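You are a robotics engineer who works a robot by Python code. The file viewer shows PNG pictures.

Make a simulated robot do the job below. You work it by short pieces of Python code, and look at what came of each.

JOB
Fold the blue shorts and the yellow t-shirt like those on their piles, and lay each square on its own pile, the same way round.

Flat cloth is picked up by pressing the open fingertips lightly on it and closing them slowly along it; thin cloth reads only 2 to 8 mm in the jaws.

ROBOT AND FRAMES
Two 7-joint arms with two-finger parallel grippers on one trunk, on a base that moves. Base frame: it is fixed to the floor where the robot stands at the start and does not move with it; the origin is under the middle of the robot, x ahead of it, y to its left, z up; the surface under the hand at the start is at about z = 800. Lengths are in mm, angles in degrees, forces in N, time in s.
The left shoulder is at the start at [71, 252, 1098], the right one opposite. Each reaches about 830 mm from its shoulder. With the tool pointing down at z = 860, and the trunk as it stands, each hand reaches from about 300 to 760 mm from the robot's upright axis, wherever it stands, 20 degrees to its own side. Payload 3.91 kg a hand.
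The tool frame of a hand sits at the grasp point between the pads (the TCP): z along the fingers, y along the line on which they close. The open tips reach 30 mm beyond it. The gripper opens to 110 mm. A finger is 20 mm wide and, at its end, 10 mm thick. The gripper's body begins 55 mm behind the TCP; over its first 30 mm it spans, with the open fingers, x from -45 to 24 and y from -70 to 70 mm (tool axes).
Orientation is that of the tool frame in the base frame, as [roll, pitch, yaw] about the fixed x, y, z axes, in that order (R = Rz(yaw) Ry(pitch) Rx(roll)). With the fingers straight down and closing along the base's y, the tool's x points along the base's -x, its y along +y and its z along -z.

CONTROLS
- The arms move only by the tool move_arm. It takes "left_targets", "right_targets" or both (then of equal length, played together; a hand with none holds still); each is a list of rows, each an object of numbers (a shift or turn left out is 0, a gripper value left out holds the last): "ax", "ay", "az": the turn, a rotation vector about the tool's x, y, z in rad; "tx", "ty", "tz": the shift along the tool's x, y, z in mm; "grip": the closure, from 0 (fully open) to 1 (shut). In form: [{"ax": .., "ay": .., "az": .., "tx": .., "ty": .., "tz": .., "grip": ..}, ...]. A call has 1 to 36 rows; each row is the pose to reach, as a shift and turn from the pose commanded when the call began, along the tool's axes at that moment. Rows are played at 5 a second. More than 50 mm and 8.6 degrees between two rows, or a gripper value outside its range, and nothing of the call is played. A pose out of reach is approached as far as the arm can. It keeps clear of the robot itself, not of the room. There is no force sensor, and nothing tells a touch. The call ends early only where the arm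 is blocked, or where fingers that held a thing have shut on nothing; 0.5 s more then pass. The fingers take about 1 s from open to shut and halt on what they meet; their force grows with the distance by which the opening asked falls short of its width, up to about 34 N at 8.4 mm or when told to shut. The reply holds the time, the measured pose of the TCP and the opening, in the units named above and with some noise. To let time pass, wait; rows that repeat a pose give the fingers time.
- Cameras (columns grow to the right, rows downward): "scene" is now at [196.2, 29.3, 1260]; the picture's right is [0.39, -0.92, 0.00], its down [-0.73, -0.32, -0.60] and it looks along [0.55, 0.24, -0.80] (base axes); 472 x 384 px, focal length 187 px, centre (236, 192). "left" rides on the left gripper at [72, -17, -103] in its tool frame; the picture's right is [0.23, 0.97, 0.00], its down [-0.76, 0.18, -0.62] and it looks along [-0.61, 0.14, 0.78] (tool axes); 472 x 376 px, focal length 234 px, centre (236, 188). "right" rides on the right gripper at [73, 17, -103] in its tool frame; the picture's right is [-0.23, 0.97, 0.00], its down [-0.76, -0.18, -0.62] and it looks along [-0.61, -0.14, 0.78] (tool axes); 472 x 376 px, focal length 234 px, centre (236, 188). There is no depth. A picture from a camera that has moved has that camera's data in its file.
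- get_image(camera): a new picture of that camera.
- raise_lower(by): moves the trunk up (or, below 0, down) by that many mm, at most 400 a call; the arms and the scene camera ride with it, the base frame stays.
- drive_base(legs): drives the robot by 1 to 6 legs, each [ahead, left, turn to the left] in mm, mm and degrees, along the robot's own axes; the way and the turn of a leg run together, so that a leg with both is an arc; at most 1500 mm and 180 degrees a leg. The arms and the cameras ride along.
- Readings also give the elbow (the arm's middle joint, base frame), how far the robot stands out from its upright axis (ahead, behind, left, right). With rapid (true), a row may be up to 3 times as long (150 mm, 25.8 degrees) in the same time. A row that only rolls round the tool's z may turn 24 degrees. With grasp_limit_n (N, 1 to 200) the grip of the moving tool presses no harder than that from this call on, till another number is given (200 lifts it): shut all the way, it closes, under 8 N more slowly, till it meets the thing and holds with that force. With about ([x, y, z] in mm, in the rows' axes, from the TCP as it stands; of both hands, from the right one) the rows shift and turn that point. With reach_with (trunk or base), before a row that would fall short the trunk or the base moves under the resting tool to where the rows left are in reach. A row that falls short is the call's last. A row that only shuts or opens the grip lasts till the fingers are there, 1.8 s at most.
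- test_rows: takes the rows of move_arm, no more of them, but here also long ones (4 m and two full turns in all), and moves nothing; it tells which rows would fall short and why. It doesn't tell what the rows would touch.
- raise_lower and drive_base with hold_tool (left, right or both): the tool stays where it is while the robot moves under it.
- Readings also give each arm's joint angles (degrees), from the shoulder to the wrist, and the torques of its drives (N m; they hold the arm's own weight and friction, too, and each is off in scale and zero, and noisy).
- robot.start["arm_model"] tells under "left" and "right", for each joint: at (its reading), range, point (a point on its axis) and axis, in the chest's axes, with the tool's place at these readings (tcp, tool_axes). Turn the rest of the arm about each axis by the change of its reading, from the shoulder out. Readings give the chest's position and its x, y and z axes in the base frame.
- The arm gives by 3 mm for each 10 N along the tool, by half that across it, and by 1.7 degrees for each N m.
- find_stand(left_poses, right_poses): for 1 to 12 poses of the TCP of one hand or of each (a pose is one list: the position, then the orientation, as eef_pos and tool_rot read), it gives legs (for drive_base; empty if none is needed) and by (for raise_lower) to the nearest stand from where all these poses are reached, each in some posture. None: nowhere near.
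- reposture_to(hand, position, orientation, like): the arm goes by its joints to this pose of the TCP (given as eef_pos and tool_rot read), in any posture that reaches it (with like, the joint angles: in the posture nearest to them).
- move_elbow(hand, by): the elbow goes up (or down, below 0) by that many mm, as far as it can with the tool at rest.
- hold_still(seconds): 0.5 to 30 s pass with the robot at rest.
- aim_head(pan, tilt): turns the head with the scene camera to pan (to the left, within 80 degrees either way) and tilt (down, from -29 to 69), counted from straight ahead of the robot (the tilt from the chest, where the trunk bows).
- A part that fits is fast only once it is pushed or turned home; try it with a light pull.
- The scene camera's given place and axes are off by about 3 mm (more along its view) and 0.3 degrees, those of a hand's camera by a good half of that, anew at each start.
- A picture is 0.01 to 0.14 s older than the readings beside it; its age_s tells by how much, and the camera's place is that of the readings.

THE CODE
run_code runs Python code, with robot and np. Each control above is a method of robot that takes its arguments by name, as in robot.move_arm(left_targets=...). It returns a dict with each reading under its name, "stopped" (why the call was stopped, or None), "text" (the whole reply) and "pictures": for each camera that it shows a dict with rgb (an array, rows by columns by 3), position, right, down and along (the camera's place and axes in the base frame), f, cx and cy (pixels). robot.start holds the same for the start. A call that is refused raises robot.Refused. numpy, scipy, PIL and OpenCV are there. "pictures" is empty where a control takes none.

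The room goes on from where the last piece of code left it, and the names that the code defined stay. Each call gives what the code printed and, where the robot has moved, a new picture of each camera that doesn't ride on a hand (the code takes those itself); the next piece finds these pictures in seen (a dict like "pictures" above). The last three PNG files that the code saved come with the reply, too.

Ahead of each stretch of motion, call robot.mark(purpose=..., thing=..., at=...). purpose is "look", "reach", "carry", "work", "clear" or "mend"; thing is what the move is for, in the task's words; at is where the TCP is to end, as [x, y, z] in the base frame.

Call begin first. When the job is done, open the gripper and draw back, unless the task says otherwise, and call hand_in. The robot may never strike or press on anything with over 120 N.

Request:
begin()

```text
The code runs in /workdir/runs/start0.
time_s: 0.0
left_eef_pos: [451.1, 326.9, 1080.1]
left_tool_rot: [-179.8, 0.1, -179.8]
left_grip_width: 109.9
left_joint angles: [152.8, 61.3, -100.7, 108.4, -69.2, 102.2, -131.9]
left_joint torques: [12.84, -5.62, 7.06, -2.58, 0.09, 0.05, 0.03]
left_elbow: [229.9, 529.9, 1193.9]
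right_eef_pos: [358.1, -82.7, 1087.6]
right_tool_rot: [-179.7, 0.4, -179.9]
right_grip_width: 109.9
right_joint angles: [143.7, 28.7, -80.9, 118.9, -62.0, 97.4, -86.5]
right_joint torques: [15.17, -0.45, 5.34, -4.2, 0.08, -0.22, 0.27]
right_elbow: [349.9, -386.1, 1225.1]
trunk travel left (down, up): [-362.0, 152.0]
robot x, y, heading: [-3.3, 1.4, 0.1]
stands out: [500.0, 300.0, 600.0, 450.0]
chest position: [54.0, 0.1, 1108.0]
chest axes: [[0.8668, 0.0, -0.4987], [0.0, 1.0, 0.0], [0.4987, 0.0, 0.8668]]
head pan, tilt: [23.3, 53.1]
at 0 s; pictures: scene
```

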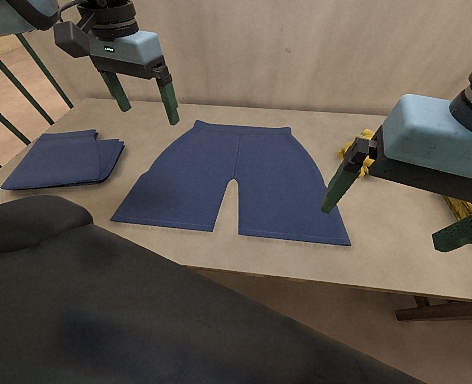

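```python
import numpy as np, json
from PIL import Image
print(robot.start.keys())
print(robot.start['text'])
print(robot.start['arm_model'])
def save(p,name,s=2):
    im=Image.fromarray(p['rgb']); im=im.resize((im.width*s,im.height*s),Image.LANCZOS); im.save(name)
P={}
for c in ['scene','left','right']:
    r=robot.get_image(camera=c)
    p=r['pictures'][c]; P[c]=p
    print(c,{k:v for k,v in p.items() if k!='rgb'})
    save(p,c+'.png')
```

```text
dict_keys(['stopped', 'text', 'time_s', 'left_eef_pos', 'left_tool_rot', 'left_grip_width', 'left_joint angles', 'left_joint torques', 'left_elbow', 'right_eef_pos', 'right_tool_rot', 'right_grip_width', 'right_joint angles', 'right_joint torques', 'right_elbow', 'trunk travel left (down, up)', 'robot x, y, heading', 'stands out', 'chest position', 'chest axes', 'head pan, tilt', 'pictures', 'arm_model'])
time_s: 0.0
left_eef_pos: [451.1, 326.9, 1080.1]
left_tool_rot: [-179.8, 0.1, -179.8]
left_grip_width: 109.9
left_joint angles: [152.8, 61.3, -100.7, 108.4, -69.2, 102.2, -131.9]
left_joint torques: [12.84, -5.62, 7.06, -2.58, 0.09, 0.05, 0.03]
left_elbow: [229.9, 529.9, 1193.9]
right_eef_pos: [358.1, -82.7, 1087.6]
right_tool_rot: [-179.7, 0.4, -179.9]
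right_grip_width: 109.9
right_joint angles: [143.7, 28.7, -80.9, 118.9, -62.0, 97.4, -86.5]
right_joint torques: [15.17, -0.45, 5.34, -4.2, 0.08, -0.22, 0.27]
right_elbow: [349.9, -386.1, 1225.1]
trunk travel left (down, up): [-362.0, 152.0]
robot x, y, heading: [-3.3, 1.4, 0.1]
stands out: [500.0, 300.0, 600.0, 450.0]
chest position: [54.0, 0.1, 1108.0]
chest axes: [[0.8668, 0.0, -0.4987], [0.0, 1.0, 0.0], [0.4987, 0.0, 0.8668]]
head pan, tilt: [23.3, 53.1]
{'left': {'at': [152.79, 61.27, -100.69, 108.41, -69.18, 102.18, -131.87], 'range': [[-66.0, 170.0], [-23.0, 147.0], [-147.0, 147.0], [2.0, 144.0], [-164.0, 164.0], [-115.0, 115.0], [-172.0, 172.0]], 'point': [[20.0, 182.0, 0.0], [20.0, 252.0, 0.0], [41.9, 339.5, 42.7], [109.9, 529.7, 162.7], [166.8, 478.9, 231.6], [263.1, 327.4, 338.5], [290.5, 327.2, 290.9]], 'axis': [[0.0, -1.0, 0.0], [-0.8893, 0.0, 0.4572], [-0.2198, -0.8769, -0.4275], [0.7995, 0.0892, -0.594], [-0.4609, 0.7251, -0.5116], [0.6441, 0.6699, 0.3692], [-0.4995, 0.0028, 0.8663]], 'slides': [False, False, False, False, False, False, False], 'tcp': [358.0, 326.8, 173.9], 'tool_axes': [[-0.8663, -0.0034, -0.4995], [-0.0015, 1.0, -0.0041], [0.4995, -0.0028, -0.8663]]}, 'right': {'at': [143.65, 28.72, -80.87, 118.87, -62.04, 97.41, -86.45], 'range': [[-66.0, 170.0], [-23.0, 147.0], [-147.0, 147.0], [2.0, 144.0], [-164.0, 164.0], [-115.0, 115.0], [-172.0, 172.0]], 'point': [[20.0, -182.0, 0.0], [20.0, -252.0, 0.0], [71.9, -300.0, 70.5], [197.6, -385.9, 249.4], [202.0, -288.7, 282.3], [177.6, -81.8, 298.2], [205.4, -82.1, 250.7]], 'axis': [[0.0, -1.0, 0.0], [0.8054, 0.0, -0.5927], [0.5198, -0.4805, 0.7064], [-0.8404, -0.1392, 0.5237], [-0.1167, 0.9903, 0.076], [-0.8615, -0.0629, -0.5038], [0.5051, -0.0046, -0.8631]], 'slides': [False, False, False, False, False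, False, False], 'tcp': [273.6, -82.7, 134.2], 'tool_axes': [[-0.8631, -0.001, -0.5051], [0.0015, 1.0, -0.0044], [0.5051, -0.0046, -0.8631]]}}
scene {'position': array([ 196.2,   29.3, 1260. ]), 'right': array([ 0.3949, -0.9187,  0.    ]), 'down': array([-0.7346, -0.3158, -0.6005]), 'along': array([ 0.5517,  0.2371, -0.7996]), 'f': 186.7, 'cx': 236.0, 'cy': 192.0, 'age_s': 0.05}
left {'position': array([ 379.1,  310.4, 1183.4]), 'right': array([-0.2301,  0.9732, -0.0035]), 'down': array([0.7611, 0.1822, 0.6225]), 'along': array([ 0.6063,  0.1405, -0.7827]), 'f': 234.5, 'cx': 236.0, 'cy': 188.0, 'age_s': 0.056}
right {'position': array([ 283.9,  -66.2, 1190. ]), 'right': array([ 0.2267,  0.974 , -0.0038]), 'down': array([ 0.7578, -0.1739,  0.6289]), 'along': array([ 0.6119, -0.1455, -0.7774]), 'f': 234.5, 'cx': 236.0, 'cy': 188.0, 'age_s': 0.041}
at 0 s; pictures: scene.png, left.png, right.png
```

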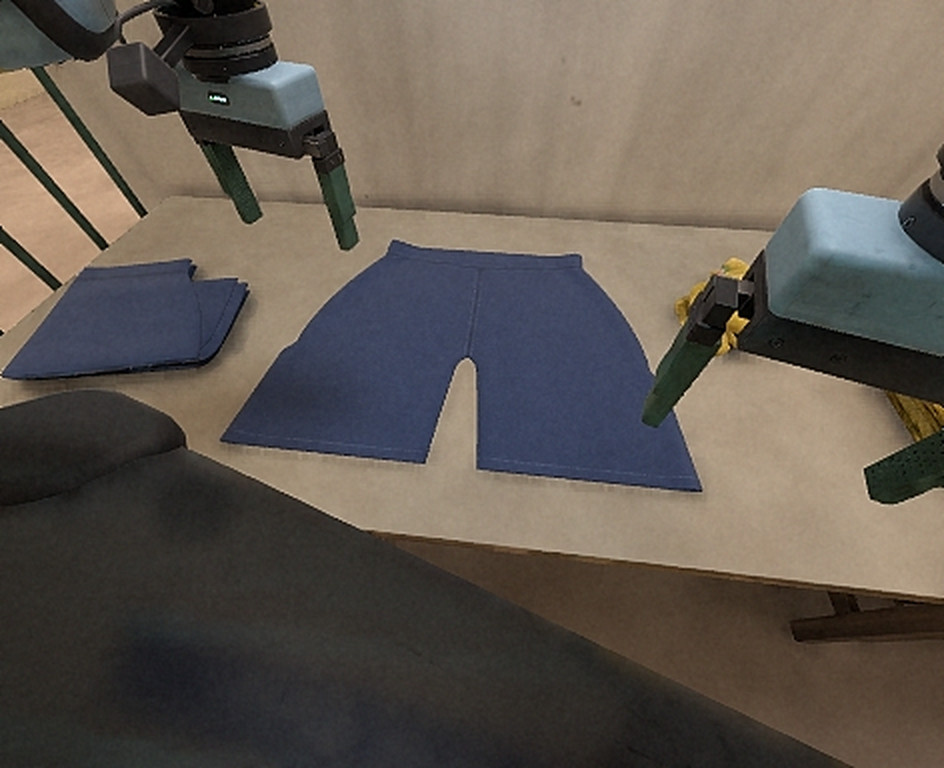

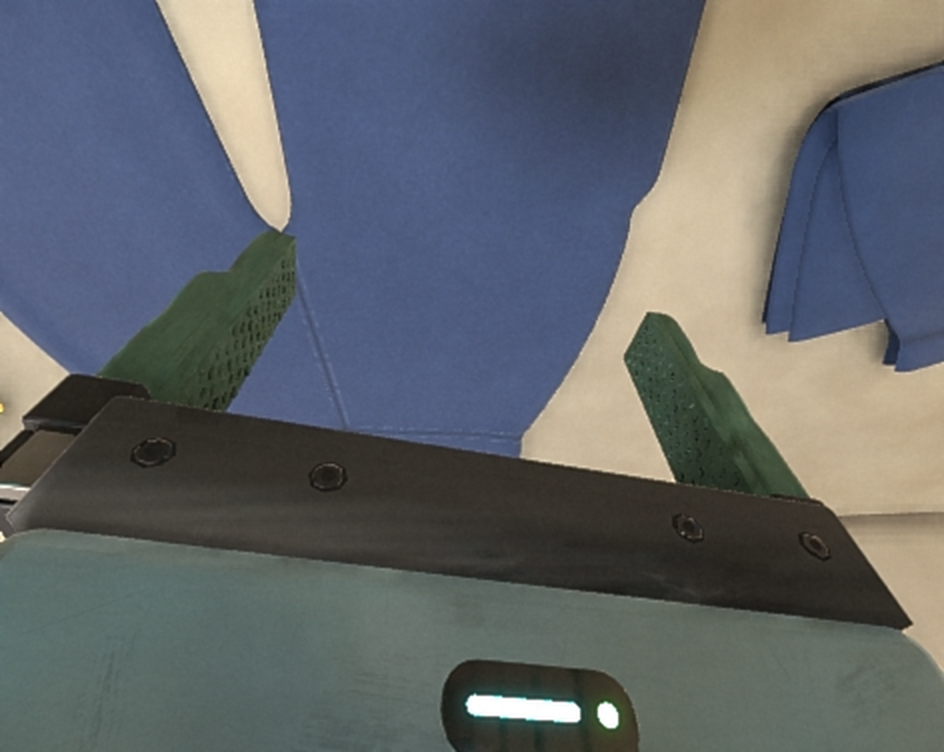

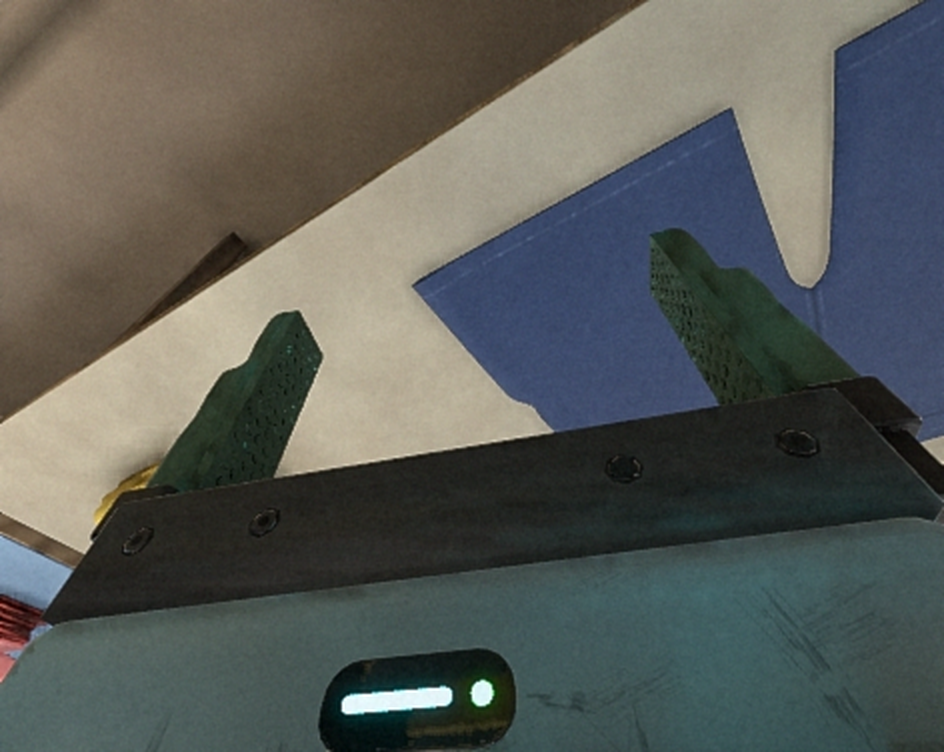

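```python
import cv2
from scipy.spatial.transform import Rotation as Rot
def ray(p,u,v):
    d=np.array(p['along'])+np.array(p['right'])*(u-p['cx'])/p['f']+np.array(p['down'])*(v-p['cy'])/p['f']
    return d
def onz(p,u,v,z=800):
    d=ray(p,u,v); o=np.array(p['position']); return o+d*(z-o[2])/d[2]
def proj(p,X):
    X=np.asarray(X,float)-np.array(p['position'])
    a=X@np.array(p['along'])
    return np.stack([p['cx']+p['f']*(X@np.array(p['right']))/a,p['cy']+p['f']*(X@np.array(p['down']))/a],-1)
def tri(obs):
    A=np.zeros((3,3));b=np.zeros(3)
    for p,u,v in obs:
        d=ray(p,u,v);d/=np.linalg.norm(d);M=np.eye(3)-np.outer(d,d);A+=M;b+=M@np.array(p['position'])
    X=np.linalg.solve(A,b)
    return X,[np.round(proj(p,X)-[u,v],1) for p,u,v in obs]
S0=P['scene']
print('table edge', [onz(S0,u/2,v/2).round() for u,v in [(365,530),(940,597),(170,197),(770,230),(0,335)]])
print('shorts',[onz(S0,u/2,v/2).round() for u,v in [(220,440),(426,463),(478,468),(703,491),(581,254),(393,239),(466,357)]])
print(tri([(S0,703/2,491/2),(P['right'],413/2,286/2)]))
print(tri([(S0,478/2,468/2),(P['right'],733/2,108/2)]))
print(tri([(S0,426/2,463/2),(P['right'],835/2,50/2)]))
print(tri([(S0,466/2,357/2),(P['right'],809/2,288/2),(P['left'],280/2,231/2)]))
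robot.mark(purpose='look',thing='yellow t-shirt and its pile',at=[358,-83,1088])
r=robot.aim_head(pan=-25,tilt=45)
print(r['text'])
```

```text
table edge [array([263., 197., 800.]), array([ 449., -412.,  800.]), array([ 750., 1079.,  800.]), array([1171., -276.,  800.]), array([291., 948., 800.])]
shorts [array([287., 448., 800.]), array([369., 170., 800.]), array([390., 104., 800.]), array([ 473., -170.,  800.]), array([915.,  91., 800.]), array([808., 479., 800.]), array([560., 196., 800.])]
(array([ 469.43732869, -166.49469719,  807.99667614]), [array([-0.1, -0.4]), array([-0.4, -0.3])])
(array([388.3937316 , 103.26204793, 801.51929962]), [array([0. , 0.2]), array([0.2, 0.3])])
(array([369.25482373, 170.6454944 , 795.87086052]), [array([0. , 0.4]), array([0.5, 0.7])])
(array([557.95641126, 190.24520611, 803.81736282]), [array([1.4, 0.3]), array([2.2, 0.5]), array([ 1.4, -1.1])])
time_s: 1.6
left_eef_pos: [451.0, 326.9, 1080.1]
left_tool_rot: [-179.8, 0.0, -179.8]
left_grip_width: 109.9
left_joint angles: [152.8, 61.3, -100.7, 108.4, -69.2, 102.2, -131.9]
left_joint torques: [12.8, -5.61, 7.16, -2.68, 0.1, 0.06, 0.02]
left_elbow: [229.9, 529.9, 1193.9]
right_eef_pos: [358.1, -82.7, 1087.6]
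right_tool_rot: [-179.7, 0.4, -179.9]
right_grip_width: 109.9
right_joint angles: [143.7, 28.7, -80.9, 118.9, -62.0, 97.4, -86.5]
right_joint torques: [15.32, -0.31, 5.2, -4.44, 0.01, -0.24, 0.2]
right_elbow: [349.9, -386.1, 1225.1]
trunk travel left (down, up): [-362.0, 152.0]
robot x, y, heading: [-3.2, 1.4, 0.1]
stands out: [500.0, 300.0, 600.0, 450.0]
chest position: [54.0, 0.1, 1108.0]
chest axes: [[0.8668, 0.0, -0.4987], [0.0, 1.0, 0.0], [0.4987, 0.0, 0.8668]]
head pan, tilt: [-25.1, 44.9]
at 2 s; pictures: scene
```

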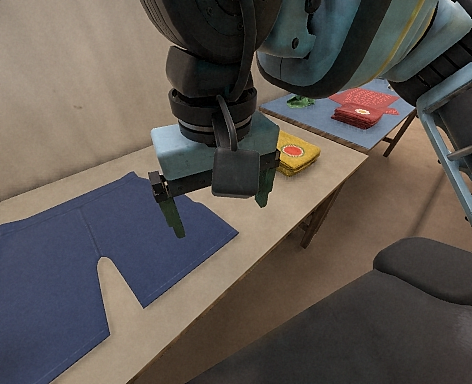

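```python
S1=seen['scene']
TH=np.radians(17.0)
def setframe(th):
    global TH,EU,EV
    TH=th;EU=np.array([np.cos(TH),np.sin(TH),0]);EV=np.array([-np.sin(TH),np.cos(TH),0])
setframe(TH)
def T2B(u,v,z): return EU*u+EV*v+np.array([0,0,z])
def B2T(X): X=np.asarray(X,float); return np.array([X@EU,X@EV,X[2]])
def top(p,ur=(250,1050),vr=(-1000,1000),z=800,s=0.6,grid=100,name=None):
    H=int((ur[1]-ur[0])*s);W=int((vr[1]-vr[0])*s)
    uu=ur[1]-(np.arange(H)+.5)/s; vv=vr[1]-(np.arange(W)+.5)/s
    U,V=np.meshgrid(uu,vv,indexing='ij')
    X=U[...,None]*EU+V[...,None]*EV+np.array([0,0,z])
    q=proj(p,X); a=(X-np.array(p['position']))@np.array(p['along'])
    q[a<1]=-100
    im=cv2.remap(np.ascontiguousarray(p['rgb']),(q[...,0]-.5).astype(np.float32),(q[...,1]-.5).astype(np.float32),cv2.INTER_CUBIC)
    if grid:
        ov=im.copy()
        for u in range(int(np.ceil(ur[0]/grid))*grid,int(ur[1])+1,grid):
            y=int((ur[1]-u)*s);cv2.line(ov,(0,y),(W,y),(255,255,255),1)
        for v in range(int(np.ceil(vr[0]/grid))*grid,int(vr[1])+1,grid):
            x=int((vr[1]-v)*s);cv2.line(ov,(x,0),(x,H),(255,255,255),1)
        im=cv2.addWeighted(im,.78,ov,.22,0)
        for u in range(int(np.ceil(ur[0]/grid))*grid,int(ur[1])+1,grid):
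            y=int((ur[1]-u)*s);cv2.putText(im,str(u),(2,y-2),0,.4,(255,0,0),1)
        for v in range(int(np.ceil(vr[0]/grid))*grid,int(vr[1])+1,grid):
            x=int((vr[1]-v)*s);cv2.putText(im,str(v),(x+2,12),0,.4,(255,0,0),1)
    if name: Image.fromarray(im).save(name)
    return im
def crop(p,x0,y0,x1,y1,s,name):
    im=Image.fromarray(p['rgb']).crop((x0,y0,x1,y1));im.resize((im.width*s,im.height*s),Image.BICUBIC).save(name)
a=top(S0,vr=(-1100,1100));b=top(S1,vr=(-1100,1100))
Image.fromarray(np.vstack([a,b])).save('a.png')
crop(S0,0,110,140,210,8,'b.png')
crop(S1,250,70,430,200,6,'c.png')
```

```text
at 2 s; pictures: a.png, b.png, c.png
```

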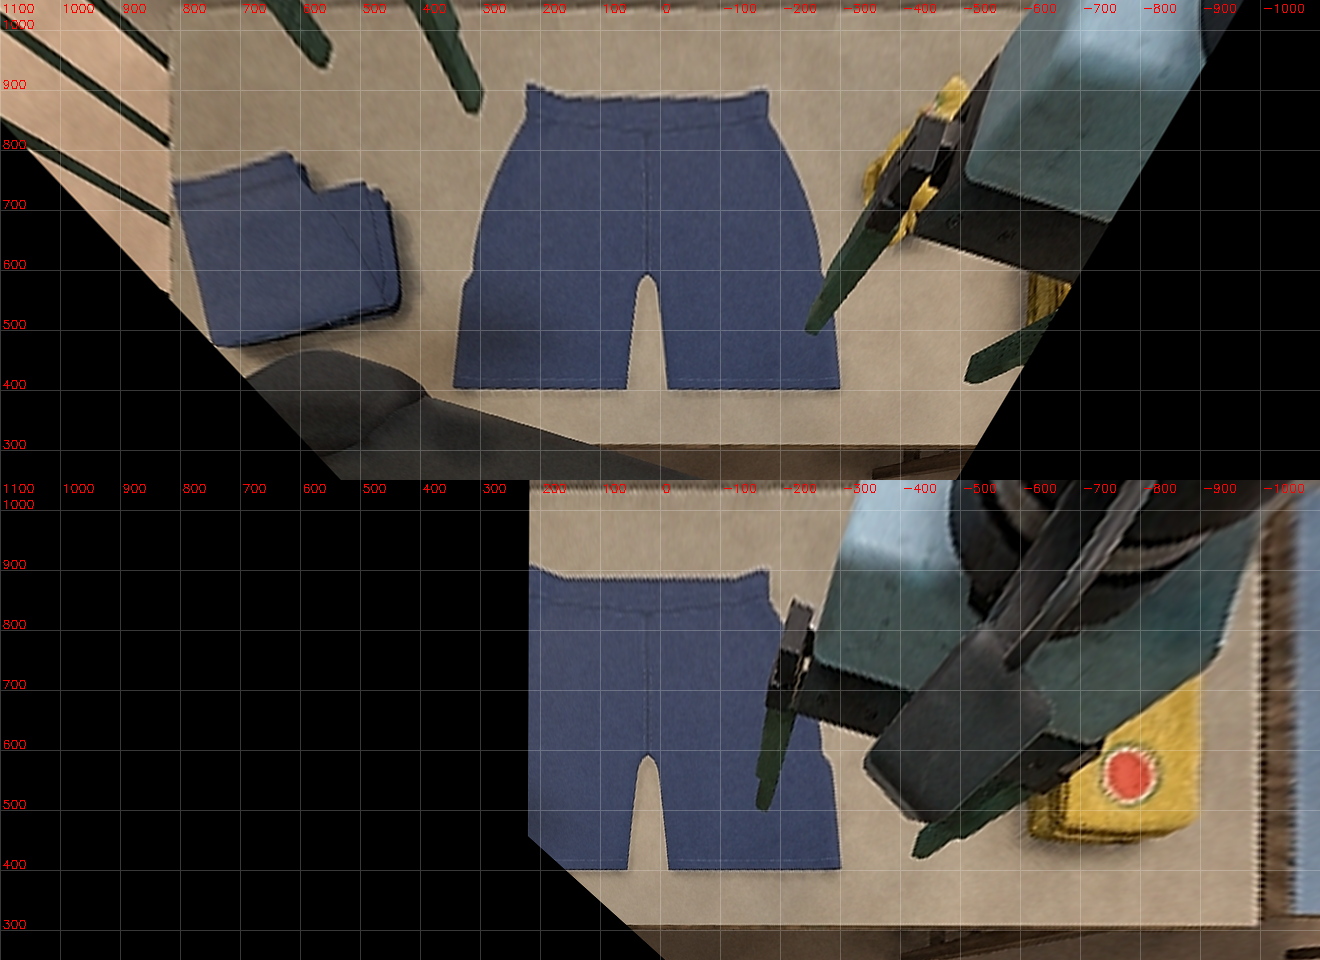

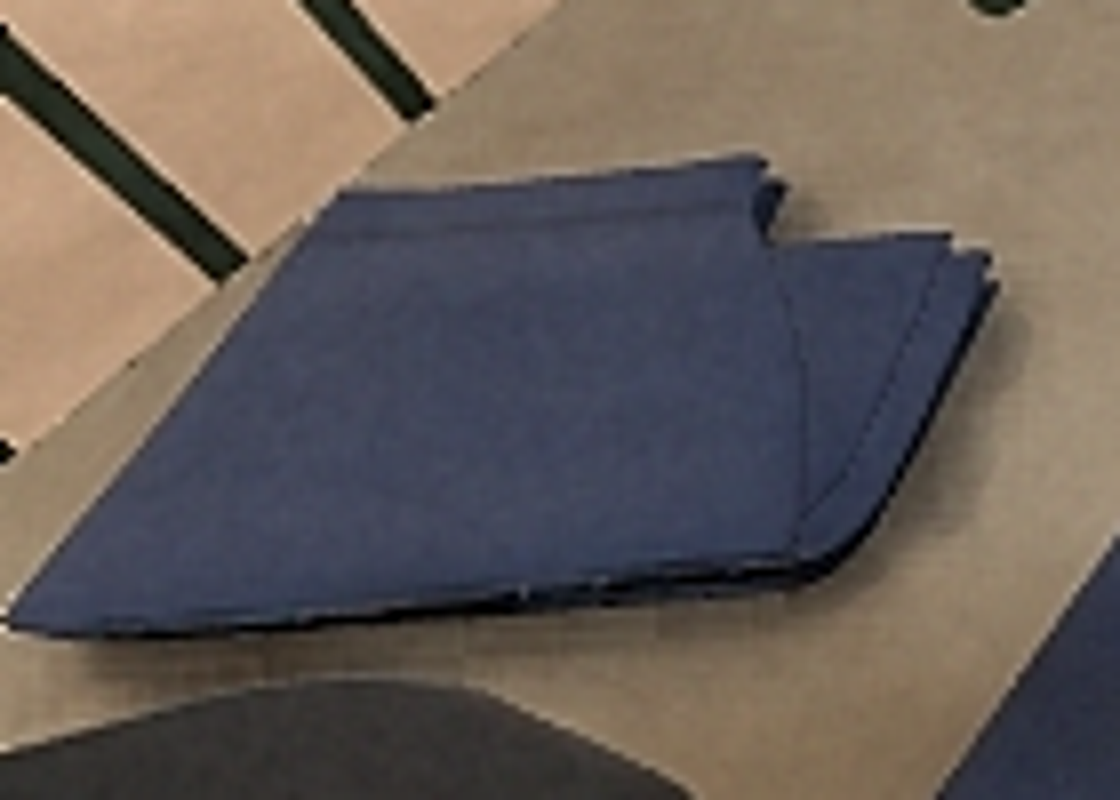

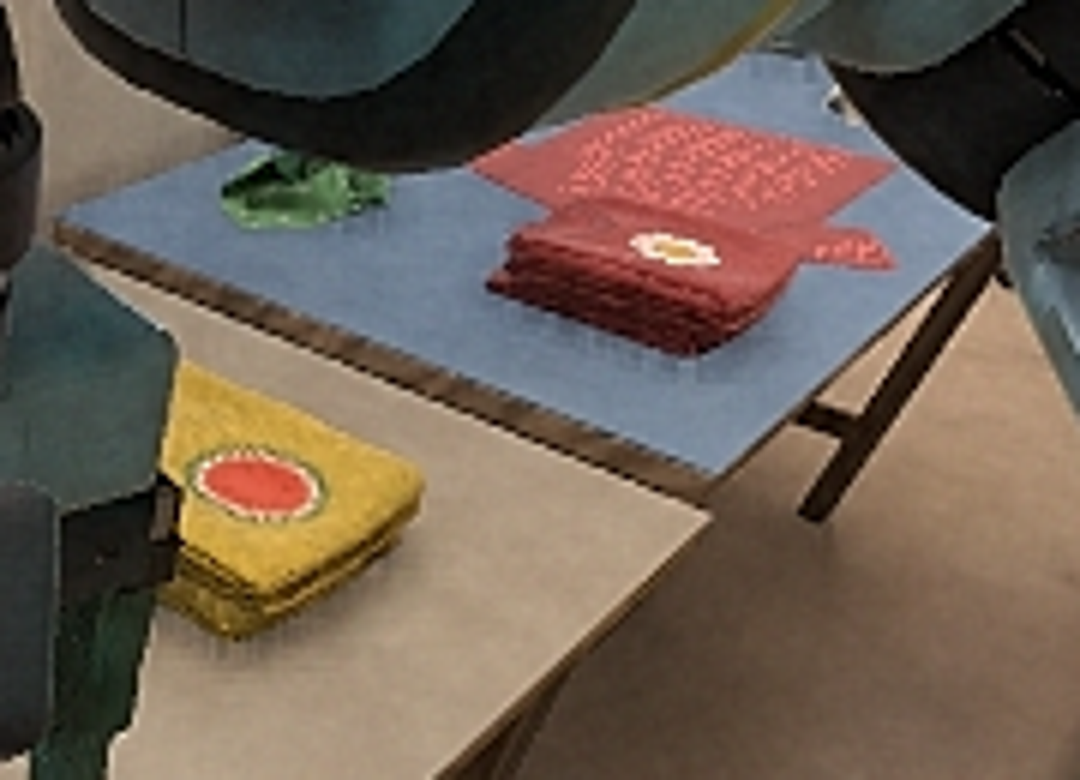

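```python
def Rtool(yaw=0,tilt=0,tdir=None,frame='T'):
    # fingers down; yaw (deg) in table frame, 0: closing along v, camera toward the robot. tilt: tips lean toward azimuth tdir
    y=np.radians(yaw)+TH
    R=Rot.from_euler('z',y).as_matrix()@np.diag([-1.,1,-1])
    if tilt:
        a=(np.radians(tdir)+TH) if tdir is not None else y
        ax=np.array([np.sin(a),-np.cos(a),0])
        R=Rot.from_rotvec(ax*np.radians(tilt)).as_matrix()@R
    return R
def pose6(p,R): return [float(x) for x in p]+[float(x) for x in Rot.from_matrix(R).as_euler('xyz',degrees=True)]
print(Rtool(0,30)[:,2])
for u in [650,700,750,800,850,900,950,1000]:
    try:
        r=robot.find_stand(left_poses=[pose6(T2B(u,250,830),Rtool())],right_poses=[pose6(T2B(u,-250,830),Rtool())])
        print(u,r['text'])
    except Exception as e: print(u,e)
for u,v in [(800,620),(940,615),(800,640),(830,595),(860,610)]: print(B2T(onz(S0,u/2,v/2,0)).round())
for u,v in [(303,247),(386,155)]: print(B2T(onz(S1,u,v,0)).round())
```

```text
[ 0.47815238  0.14618585 -0.8660254 ]
650 legs: [[150.0, 75.0, 0.0]]
by: 0.0
700 legs: [[225.0, 0.0, 0.0]]
by: 0.0
750 legs: [[150.0, 75.0, 0.0], [0.0, 0.0, 15.0]]
by: -100.0
800 legs: [[225.0, 75.0, 0.0], [0.0, 0.0, 15.0]]
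by: 0.0
850 legs: [[225.0, 150.0, 0.0], [0.0, 0.0, 15.0]]
by: 0.0
900 legs: [[225.0, 150.0, 0.0], [0.0, 0.0, 15.0]]
by: 0.0
950 legs: None
by: None
1000 legs: None
by: None
[ 400. -951.    0.]
[  456. -1357.     0.]
[ 350. -932.    0.]
[  475. -1066.     0.]
[  444. -1135.     0.]
[ 365. -927.    0.]
[  388. -2708.     0.]
at 2 s; pictures: scene
```

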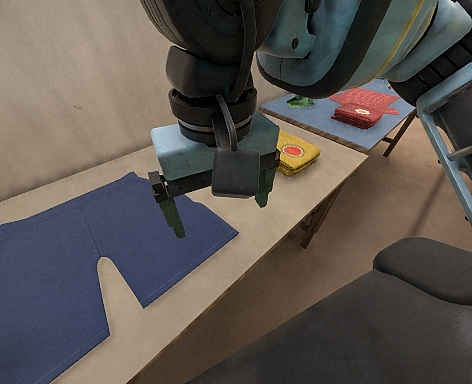

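```python
for (u,v) in [(600,-600),(900,-600),(950,-300),(920,0),(930,0),(940,0),(900,500),(0,0),(-400,0),(200,900)]:
    try:
        r=robot.find_stand(left_poses=[pose6(T2B(u,v+250,830),Rtool())],right_poses=[pose6(T2B(u,v-250,830),Rtool())])
        l=r['legs']
        print((u,v),r['text'].replace('\n',' '), None if not l else B2T([l[0][0],l[0][1],0]).round())
    except Exception as e: print(u,e)
for u in [950,1000,1100,1300]:
  for z in [830,1000]:
    r=robot.find_stand(left_poses=[pose6(T2B(u,250,z),Rtool(0,45))])
    l=r['legs']
    print(u,z,r['text'].replace('\n',' '), None if not l else B2T([l[0][0],l[0][1],0]).round())
```

```text
(600, -600) legs: [[300.0, -225.0, 0.0]] by: 0.0 [ 221. -303.    0.]
(900, -600) legs: [[375.0, -300.0, 0.0], [0.0, 0.0, 15.0]] by: 0.0 [ 271. -397.    0.]
(950, -300) legs: None by: None None
(920, 0) legs: [[225.0, 150.0, 0.0], [0.0, 0.0, 15.0]] by: 0.0 [259.  78.   0.]
(930, 0) legs: None by: None None
(940, 0) legs: None by: None None
(900, 500) legs: [[150.0, 450.0, 0.0], [0.0, 0.0, 15.0]] by: 0.0 [275. 386.   0.]
(0, 0) legs: [[225.0, 0.0, 0.0]] by: 100.0 [215. -66.   0.]
(-400, 0) legs: [[-75.0, 0.0, 0.0]] by: 0.0 [-72.  22.   0.]
(200, 900) legs: [[-225.0, 450.0, 0.0], [0.0, 0.0, 15.0]] by: 0.0 [-84. 496.   0.]
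950 830 legs: [[150.0, 150.0, 0.0]] by: 0.0 [187. 100.   0.]
950 1000 legs: [[150.0, 75.0, 0.0]] by: 0.0 [165.  28.   0.]
1000 830 legs: [[150.0, 150.0, 0.0], [0.0, 0.0, -15.0]] by: 0.0 [187. 100.   0.]
1000 1000 legs: [[225.0, 0.0, 0.0]] by: 0.0 [215. -66.   0.]
1100 830 legs: [[150.0, 150.0, 0.0], [0.0, 0.0, -15.0]] by: 0.0 [187. 100.   0.]
1100 1000 legs: [[225.0, 150.0, 0.0], [0.0, 0.0, -15.0]] by: 100.0 [259.  78.   0.]
1300 830 legs: None by: None None
1300 1000 legs: None by: None None
at 2 s; pictures: scene
```

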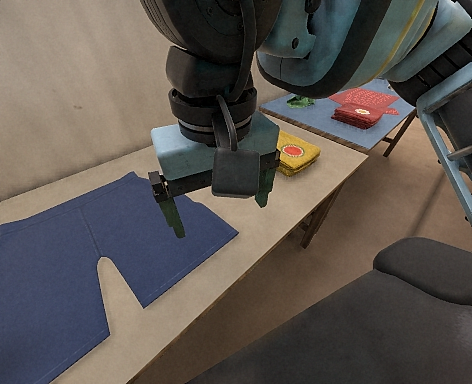

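```python
from scipy.spatial.transform import Slerp
ST={'r':robot.start}
def upd(r):
    ST['r']=r; return r
def meas(h):
    r=ST['r']; return np.array(r[h+'_eef_pos'],float),Rot.from_euler('xyz',r[h+'_tool_rot'],degrees=True).as_matrix()
def base():
    x,y,h=ST['r']['robot x, y, heading']; return np.array([x,y,0.]),np.radians(h)
def rel(p0,R0,p,R,g=None):
    t=R0.T@(p-p0); a=Rot.from_matrix(R0.T@R).as_rotvec()
    d=dict(tx=float(t[0]),ty=float(t[1]),tz=float(t[2]),ax=float(a[0]),ay=float(a[1]),az=float(a[2]))
    if g is not None: d['grip']=float(np.clip(g,0,1))
    return d
def Rz(a): return Rot.from_euler('z',a).as_matrix()
def virt(stand,p,R):
    # pose (base frame) as it'd be for the robot now if it stood at stand=(u,v,heading in table frame)
    if stand is None: return p,R
    b,h=base(); s=T2B(stand[0],stand[1],0); hs=TH+np.radians(stand[2])
    M=Rz(h-hs); return b+M@(p-s),M@R
def test(L=None,Rr=None,stand=None):
    kw={}
    for h,W in (('left',L),('right',Rr)):
        if W is None: continue
        p0,R0=meas(h)
        kw[h+'_targets']=[rel(p0,R0,*virt(stand,w[0],w[1])) for w in W]
    return robot.test_rows(**kw)
def RT(yaw=0,fwd=0,left=0):
    # yaw about vertical, then tips lean ahead (fwd) and to the left (left), table frame
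    R=Rtool(yaw)
    R=Rot.from_rotvec(-EV*np.radians(fwd)).as_matrix()@R
    R=Rot.from_rotvec(EU*np.radians(left)).as_matrix()@R
    return R
def tip(u,v,z,R):
    # TCP pose for the fingertips' centre at (u,v,z)
    return (T2B(u,v,z)-30*R[:,2],R)
print(RT(0,0,30)[:,2]@EV, RT(0,30,0)[:,2]@EU)
def foldpath(u,v0,v1,yaw,fwd,lean,n=6):
    W=[tip(u,v0,860,RT(yaw,fwd)),tip(u,v0,800,RT(yaw,fwd))]
    for s in np.linspace(0,1,n+1)[1:]:
        a=s*np.pi; W.append(tip(u,(v0+v1)/2+(v0-v1)/2*np.cos(a),805+.7*(v0-v1)/2*np.sin(a),RT(yaw,fwd,lean*s)))
    return W
r=test(foldpath(880,205,-165,0,35,20),foldpath(420,330,-285,0,0,20),stand=(130,20,0));print(r)
r=test(foldpath(420,330,-285,0,0,20),foldpath(880,205,-165,0,35,20),stand=(130,20,0));print(r)
```

```text
0.4999999999999999 0.49999999999999994
{'stopped': None, 'text': "left hand would fall short: row 5, 6, 7, 8 (row 5: the arm would meet the other arm; short by 46.0 mm and 2.0 degrees; no clear posture reaches the last pose from here; it does with the base 141.0 mm ahead and -141.0 to the left; with reach_with the robot looks for a place from which the rows are in reach)\nright hand would fall short: row 1, 2, 3, 4, 5, 6, 7, 8 (row 1: the arm would meet the robot's body; short by 174.0 mm and 0.0 degrees; another posture of the arm reaches the last pose; with reach_with the robot looks for a place from which the rows are in reach)", 'left hand would fall short': 'row 5, 6, 7, 8 (row 5: the arm would meet the other arm; short by 46.0 mm and 2.0 degrees; no clear posture reaches the last pose from here; it does with the base 141.0 mm ahead and -141.0 to the left; with reach_with the robot looks for a place from which the rows are in reach)', 'right hand would fall short': "row 1, 2, 3, 4, 5, 6, 7, 8 (row 1: the arm would meet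 the robot's body; short by 174.0 mm and 0.0 degrees; another posture of the arm reaches the last pose; with reach_with the robot looks for a place from which the rows are in reach)", 'pictures': {}}
{'stopped': None, 'text': "left hand would fall short: row 1, 2, 3, 4, 5, 6, 7, 8 (row 1: joint 4 at its end (1 is at the shoulder); short by 50.0 mm and 0.0 degrees; no clear posture reaches the last pose from here; it does with the base 0.0 mm ahead and -200.0 to the left; with reach_with the robot looks for a place from which the rows are in reach)\nright hand would fall short: row 1, 2, 3, 4 (row 1: the arm would meet the robot's body; short by 129.0 mm and 9.0 degrees; another posture of the arm reaches the last pose; with reach_with the robot looks for a place from which the rows are in reach)", 'left hand would fall short': 'row 1, 2, 3, 4, 5, 6, 7, 8 (row 1: joint 4 at its end (1 is at the shoulder); short by 50.0 mm and 0.0 degrees; no clear posture reaches the last pose from here; it does with the base 0.0 mm ahead and -200.0 to the left; with reach_with the robot looks for a place from which the rows are in reach)', 'right hand would fall short': "row 1, 2, 3, 4 (row 1: the arm would meet the robot's body; short by 129.0 mm and 9.0 degrees; another posture of the arm reaches the last pose; with reach_with the robot looks for a place from which the rows are in reach)", 'pictures': {}}
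at 2 s; pictures: scene
```

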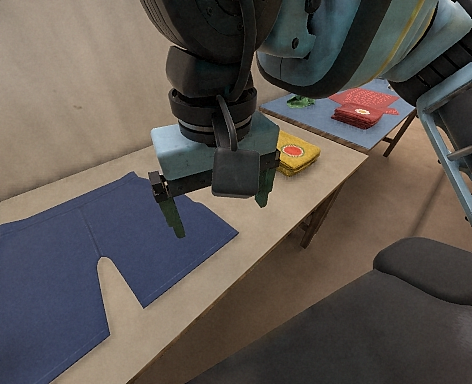

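```python
robot.mark(purpose='look',thing='pile of blue shorts',at=[451,327,1080])
r=upd(robot.aim_head(pan=58,tilt=42))
S2=robot.get_image(camera='scene')['pictures']['scene']
save(S2,'a.png')
def avg(cam,n=6):
    ps=[robot.get_image(camera=cam)['pictures'][cam] for i in range(n)]
    p=dict(ps[-1]); p['rgb']=np.mean([q['rgb'] for q in ps],0).round().astype(np.uint8); return p
S2=avg('scene');L0=avg('left')
ims=[top(p,ur=(400,850),vr=(380,850),z=825,s=1.0,grid=50) for p in (S0,S2,L0)]
Image.fromarray(np.hstack(ims)).save('b.png')
```

```text
at 4 s; pictures: scene, a.png, b.png
```

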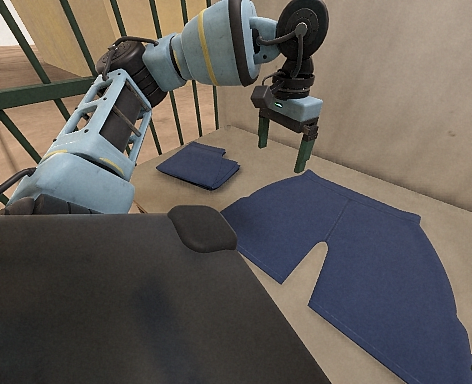

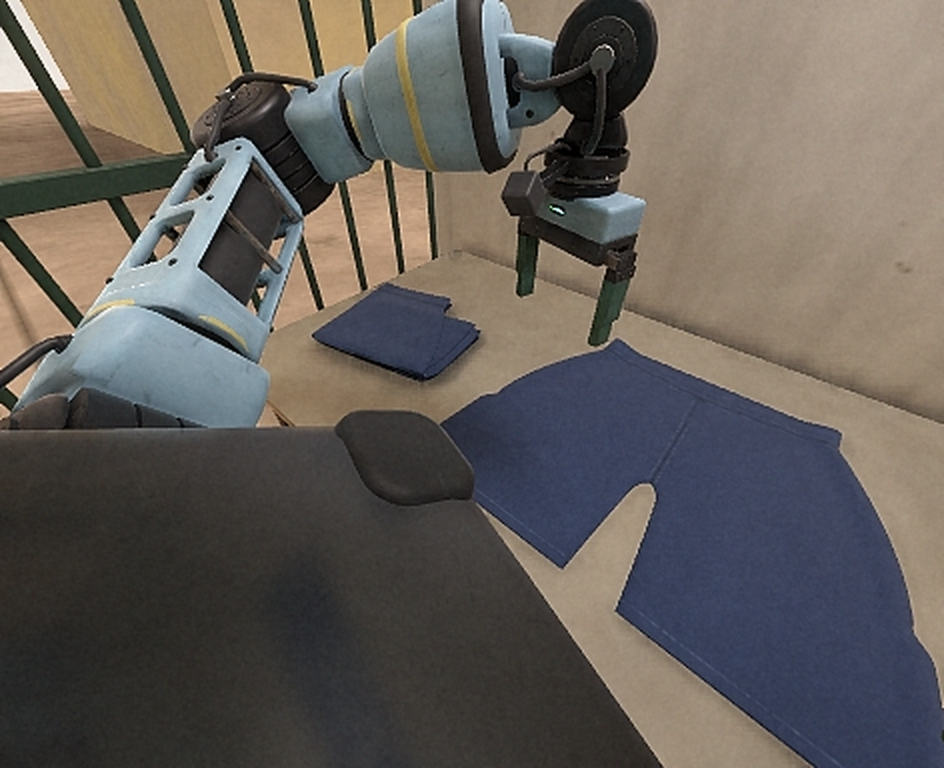

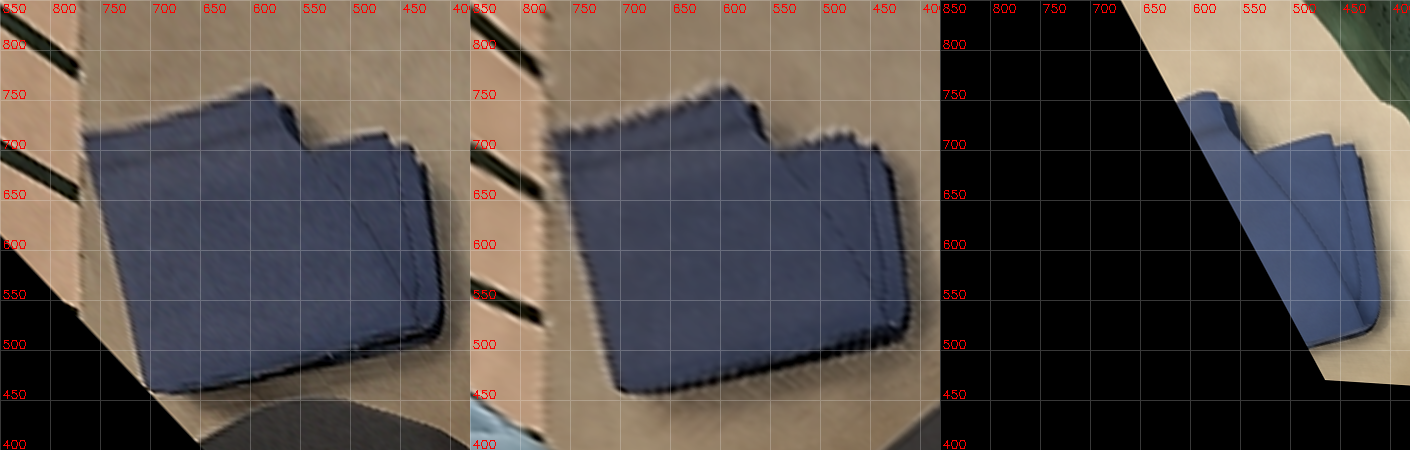

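```python
def testv(L,Rr):
    kw={}
    for h,W in (('left',L),('right',Rr)):
        if W is None: continue
        p0,R0=meas(h)
        kw[h+'_targets']=[rel(p0,R0,*virt(w[2],w[0],w[1])) for w in W]
    r=robot.test_rows(**kw)
    return r['text']
def short(t):
    import re
    return ' | '.join(re.sub(r'; (no clear|another|with reach|it does).*','',l) for l in t.split('\n'))
def plan(hd,u0,v0,D,yn,yf,fn,ff,lean):
    A=(u0,v0,hd);B=(u0,v0-D,hd)
    L=[tip(420,320,950,RT(yn,fn))+(A,),tip(420,320,800,RT(yn,fn))+(A,),tip(420,22+D/2,1000,RT(yn,fn))+(A,),tip(420,-200,920,RT(yn,fn,lean*.7))+(B,),tip(420,-290,810,RT(yn,fn,lean))+(B,)]
    Rr=[tip(875,200,950,RT(yf,ff))+(A,),tip(875,200,800,RT(yf,ff))+(A,),tip(875,22+D/2,920,RT(yf,ff))+(A,),tip(875,-140,880,RT(yf,ff,lean*.7))+(B,),tip(875,-170,810,RT(yf,ff,lean))+(B,)]
    return L,Rr
for hd in (30,45):
  for u0 in (150,200):
    for v0 in (-150,-50):
      for D in (200,300):
        print(hd,u0,v0,D,short(testv(*plan(hd,u0,v0,D,0,0,0,25,25))))
```

```text
30 150 -150 200 left hand would fall short: row 5 (row 5: the arm would meet the robot's body; short by 45.0 mm and 2.0 degrees; the last pose is in reach with the trunk moved by 50.0 mm | right hand would fall short: row 1, 2, 3 (row 1: the arm is stretched; short by 61.0 mm and 5.0 degrees
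30 150 -150 300 right hand would fall short: row 1, 2, 3, 4 (row 1: the arm is stretched; short by 61.0 mm and 5.0 degrees
30 150 -50 200 left hand would fall short: row 4, 5 (row 4: the arm would meet the robot's body; short by 86.0 mm and 10.0 degrees
30 150 -50 300 left hand would fall short: row 5 (row 5: the arm would meet the robot's body; short by 45.0 mm and 2.0 degrees; the last pose is in reach with the trunk moved by 50.0 mm
30 200 -150 200 left hand would fall short: row 4, 5 (row 4: the arm would meet the robot's body; short by 55.0 mm and 6.0 degrees; the last pose is in reach with the trunk moved by 50.0 mm | right hand would fall short: row 1, 2, 3 (row 1: the arm would meet the robot's body; short by 28.0 mm and 3.0 degrees
30 200 -150 300 right hand would fall short: row 1, 2, 3 (row 1: the arm would meet the robot's body; short by 28.0 mm and 3.0 degrees
30 200 -50 200 left hand would fall short: row 3, 4, 5 (row 3: the arm would meet the robot's body; short by 44.0 mm and 0.0 degrees
30 200 -50 300 left hand would fall short: row 3, 4, 5 (row 3: the arm would meet the robot's body; short by 11.0 mm and 0.0 degrees; the last pose is in reach with the trunk moved by 50.0 mm
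45 150 -150 200 left hand would fall short: row 5 (row 5: the arm would meet the robot's body; short by 146.0 mm and 7.0 degrees
45 150 -150 300 left hand would fall short: row 5 (row 5: the arm would meet the robot's body; short by 12.0 mm and 1.0 degrees
45 150 -50 200 left hand would fall short: row 4, 5 (row 4: the arm would meet the robot's body; short by 125.0 mm and 14.0 degrees
45 150 -50 300 left hand would fall short: row 5 (row 5: the arm would meet the robot's body; short by 146.0 mm and 7.0 degrees
45 200 -150 200 left hand would fall short: row 4, 5 (row 4: the arm would meet the robot's body; short by 48.0 mm and 5.0 degrees
45 200 -150 300 every row is in reach
45 200 -50 200 left hand would fall short: row 3, 4, 5 (row 3: the arm would meet the robot's body; short by 26.0 mm and 0.0 degrees
45 200 -50 300 left hand would fall short: row 4, 5 (row 4: the arm would meet the robot's body; short by 65.0 mm and 10.0 degrees
at 4 s; pictures: scene
```

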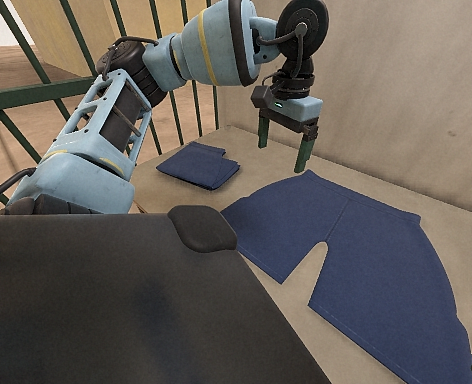

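```python
def probe(gx,gy,gh):
    # asks for poses that only a stand near (gx,gy,gh) (current robot axes) reaches
    b,h=base(); M=Rz(h+np.radians(gh)); o=b+Rz(h)@np.array([gx,gy,0.])
    D=np.diag([-1.,1,-1])
    Ls=[pose6(o+M@np.array([71+600*np.cos(a),252+600*np.sin(a),900]),M@Rz(a)@D) for a in np.radians([-15,30,80])]
    Rs=[pose6(o+M@np.array([71+600*np.cos(a),-252-600*np.sin(a),900]),M@Rz(-a)@D) for a in np.radians([-15,30,80])]
    r=robot.find_stand(left_poses=Ls,right_poses=Rs)
    return B2T(o).round()[:2],r['legs'],r['by']
for g in [(150,-75),(225,-150),(225,-75),(225,0),(300,-150),(300,-75),(300,-375),(300,-300),(375,-375)]:
    print(g,probe(*g,60))
```

```text
(150, -75) (array([ 119., -113.]), [[150.0, -75.0, 0.0], [0.0, 0.0, 60.0]], -100.0)
(225, -150) (array([ 169., -207.]), None, None)
(225, -75) (array([ 191., -135.]), None, None)
(225, 0) (array([213., -63.]), None, None)
(300, -150) (array([ 241., -228.]), None, None)
(300, -75) (array([ 263., -157.]), None, None)
(300, -375) (array([ 175., -444.]), None, None)
(300, -300) (array([ 197., -372.]), None, None)
(375, -375) (array([ 247., -466.]), None, None)
at 4 s; pictures: scene
```

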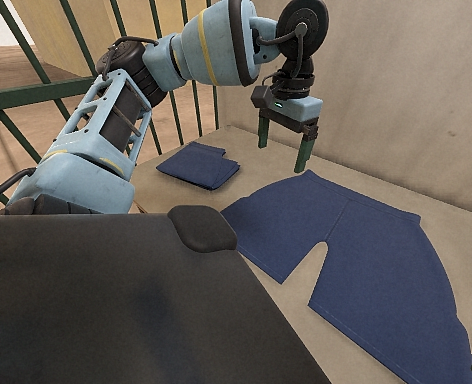

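```python
for gh in (-15,0,15,30,45,60):
    out=[]
    pts=[(gx,gy) for gx in (75,150,225,300) for gy in (-225,-150,-75,0,75,150)]
    pts=sorted([p for p in pts if 110<p[0]*.956+p[1]*.292<300],key=lambda p:p[0]*.956+p[1]*.292)
    for g in pts:
        o,l,by=probe(*g,gh)
        out.append((int(o[0]),None if l is None else (int(B2T([l[0][0]-3,l[0][1]+1,0])[0]),int(l[-1][2]),int(by))))
    print(gh-17,out)
```

```text
-32 [(113, (184, -15, 0)), (119, (118, -15, -100)), (141, (140, -15, -100)), (147, (146, -15, -100)), (163, (162, -15, 0)), (169, (168, -15, 0)), (184, (184, -15, 0)), (191, None), (213, None), (219, None), (234, None), (241, None), (256, None), (263, None), (284, None)]
-17 [(113, (256, 0, 100)), (119, (262, 0, 100)), (141, (284, 0, 100)), (147, (218, 0, 0)), (163, (234, 0, 100)), (169, (240, 0, 100)), (184, (256, 0, 100)), (191, (262, 0, 100)), (213, (284, 0, 100)), (219, (218, 0, 0)), (234, None), (241, None), (256, None), (263, None), (284, None)]
-2 [(113, (184, 30, 0)), (119, (190, 30, 0)), (141, (140, 15, -100)), (147, (146, 15, -100)), (163, (162, 15, -100)), (169, (168, 15, -100)), (184, (184, 15, -100)), (191, (190, 15, -100)), (213, (212, 15, -100)), (219, (218, 15, -100)), (234, (234, 15, 0)), (241, (240, 15, 0)), (256, (256, 15, 0)), (263, (262, 15, 0)), (284, None)]
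13 [(113, (206, 15, 0)), (119, (212, 15, 0)), (141, (234, 15, 0)), (147, (240, 15, 0)), (163, (256, 15, 0)), (169, (262, 15, 0)), (184, (184, 30, -100)), (191, (190, 30, 0)), (213, (212, 30, 0)), (219, (218, 30, 0)), (234, (234, 30, 0)), (241, None), (256, None), (263, None), (284, None)]
28 [(113, None), (119, None), (141, None), (147, None), (163, None), (169, None), (184, None), (191, None), (213, None), (219, None), (234, None), (241, None), (256, None), (263, None), (284, None)]
43 [(113, (228, 60, 100)), (119, (118, 60, -100)), (141, (140, 60, 0)), (147, (146, 60, 0)), (163, (162, 60, 0)), (169, None), (184, None), (191, None), (213, None), (219, None), (234, None), (241, None), (256, None), (263, None), (284, None)]
at 4 s; pictures: scene
```

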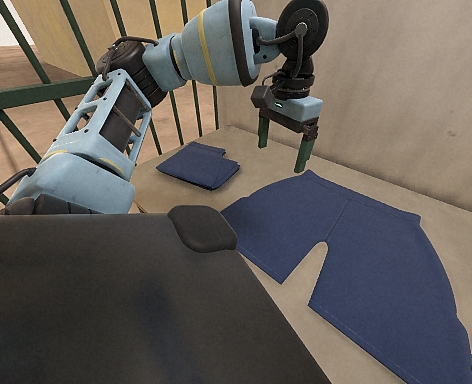

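```python
for hd,u0 in ((30,165),(37,150),(45,135)):
    for v0 in (-150,-100,-50):
      for D in (350,400):
        print(hd,u0,v0,D,short(testv(*plan(hd,u0,v0,D,0,0,0,30,30))))
```

```text
30 165 -150 350 right hand would fall short: row 1, 2, 3, 4 (row 1: the arm would meet the robot's body; short by 39.0 mm and 4.0 degrees
30 165 -150 400 right hand would fall short: row 1, 2, 3, 4, 5 (row 1: the arm would meet the robot's body; short by 39.0 mm and 4.0 degrees
30 165 -100 350 every row is in reach
30 165 -100 400 right hand would fall short: row 3 (row 3: the arm is stretched; short by 37.0 mm and 0.0 degrees
30 165 -50 350 left hand would fall short: row 5 (row 5: the arm would meet the robot's body; short by 12.0 mm and 1.0 degrees
30 165 -50 400 every row is in reach
37 150 -150 350 right hand would fall short: row 1, 2, 3 (row 1: the arm is stretched; short by 8.0 mm and 1.0 degrees
37 150 -150 400 right hand would fall short: row 1, 2, 3, 4 (row 1: the arm is stretched; short by 8.0 mm and 1.0 degrees
37 150 -100 350 every row is in reach
37 150 -100 400 every row is in reach
37 150 -50 350 left hand would fall short: row 5 (row 5: the arm would meet the robot's body; short by 59.0 mm and 4.0 degrees; the last pose is in reach with the trunk moved by 100.0 mm
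37 150 -50 400 every row is in reach
45 135 -150 350 every row is in reach
45 135 -150 400 every row is in reach
45 135 -100 350 left hand would fall short: row 5 (row 5: the arm would meet the robot's body; short by 46.0 mm and 3.0 degrees; the last pose is in reach with the trunk moved by 50.0 mm
45 135 -100 400 every row is in reach
45 135 -50 350 left hand would fall short: row 5 (row 5: the arm would meet the robot's body; short by 110.0 mm and 7.0 degrees
45 135 -50 400 left hand would fall short: row 5 (row 5: the arm would meet the robot's body; short by 47.0 mm and 3.0 degrees; the last pose is in reach with the trunk moved by 50.0 mm
at 4 s; pictures: scene
```

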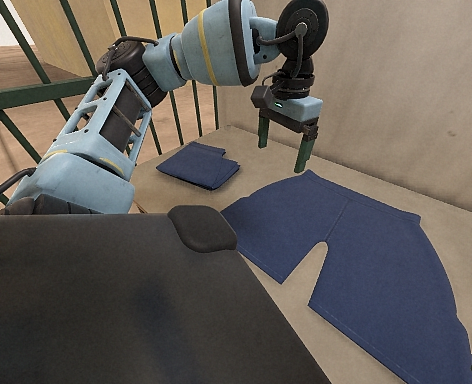

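```python
def leg_to(u,v,hd):
    b,h=base(); d=Rz(-h)@(T2B(u,v,0)-b); a=TH+np.radians(hd)-h
    if abs(a)>1e-3:
        d=Rz(-a/2)@d*(a/2)/np.sin(a/2)
    return [float(d[0]),float(d[1]),float(np.degrees(a))]
def status():
    r=ST['r']; b,h=base()
    print('t',r['time_s'],'stopped',r['stopped'],'base',B2T(b)[:2].round(1),round(np.degrees(h-TH),1),'trunk',r['trunk travel left (down, up)'])
    for k in ('left','right'):
        p,R=meas(k); tp=p+30*R[:,2]
        print(k,'tip',B2T(tp).round(1),'z-axis',B2T(R[:,2]).round(2),'y-axis',B2T(R[:,1]).round(2),'w',r[k+'_grip_width'],'q',r[k+'_joint angles'],'elbow',B2T(r[k+'_elbow']).round())
robot.mark(purpose='reach',thing='blue shorts',at=[float(x) for x in T2B(420,320,1000)])
l=leg_to(150,-90,37);print(l)
r=upd(robot.drive_base(legs=[l]));status()
r=upd(robot.aim_head(pan=-5,tilt=48))
S3=avg('scene');L1=avg('left');R1=avg('right')
save(S3,'a.png');save(L1,'b.png')
top(S3,vr=(-1000,900),name='c.png')
```

```text
[139.28548108179658, -121.94436834131749, 53.9]
t 6.6 stopped None base [154.2 -89.1] 36.9 trunk [-362.0, 152.0]
left tip [ 315.6  441.3 1050. ] z-axis [ 0. -0. -1.] y-axis [-0.61  0.79 -0.  ] w 109.9 q [152.8, 61.3, -100.7, 108.4, -69.2, 102.2, -131.9] elbow [  17.  470. 1194.]
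right tip [ 489.7   58.9 1057.9] z-axis [ 0.01  0.   -1.  ] y-axis [-0.61  0.8  -0.01] w 109.9 q [143.7, 28.7, -80.9, 118.9, -62.0, 97.4, -86.4] elbow [ 666. -188. 1225.]
at 8 s; pictures: scene, a.png, b.png, c.png
```

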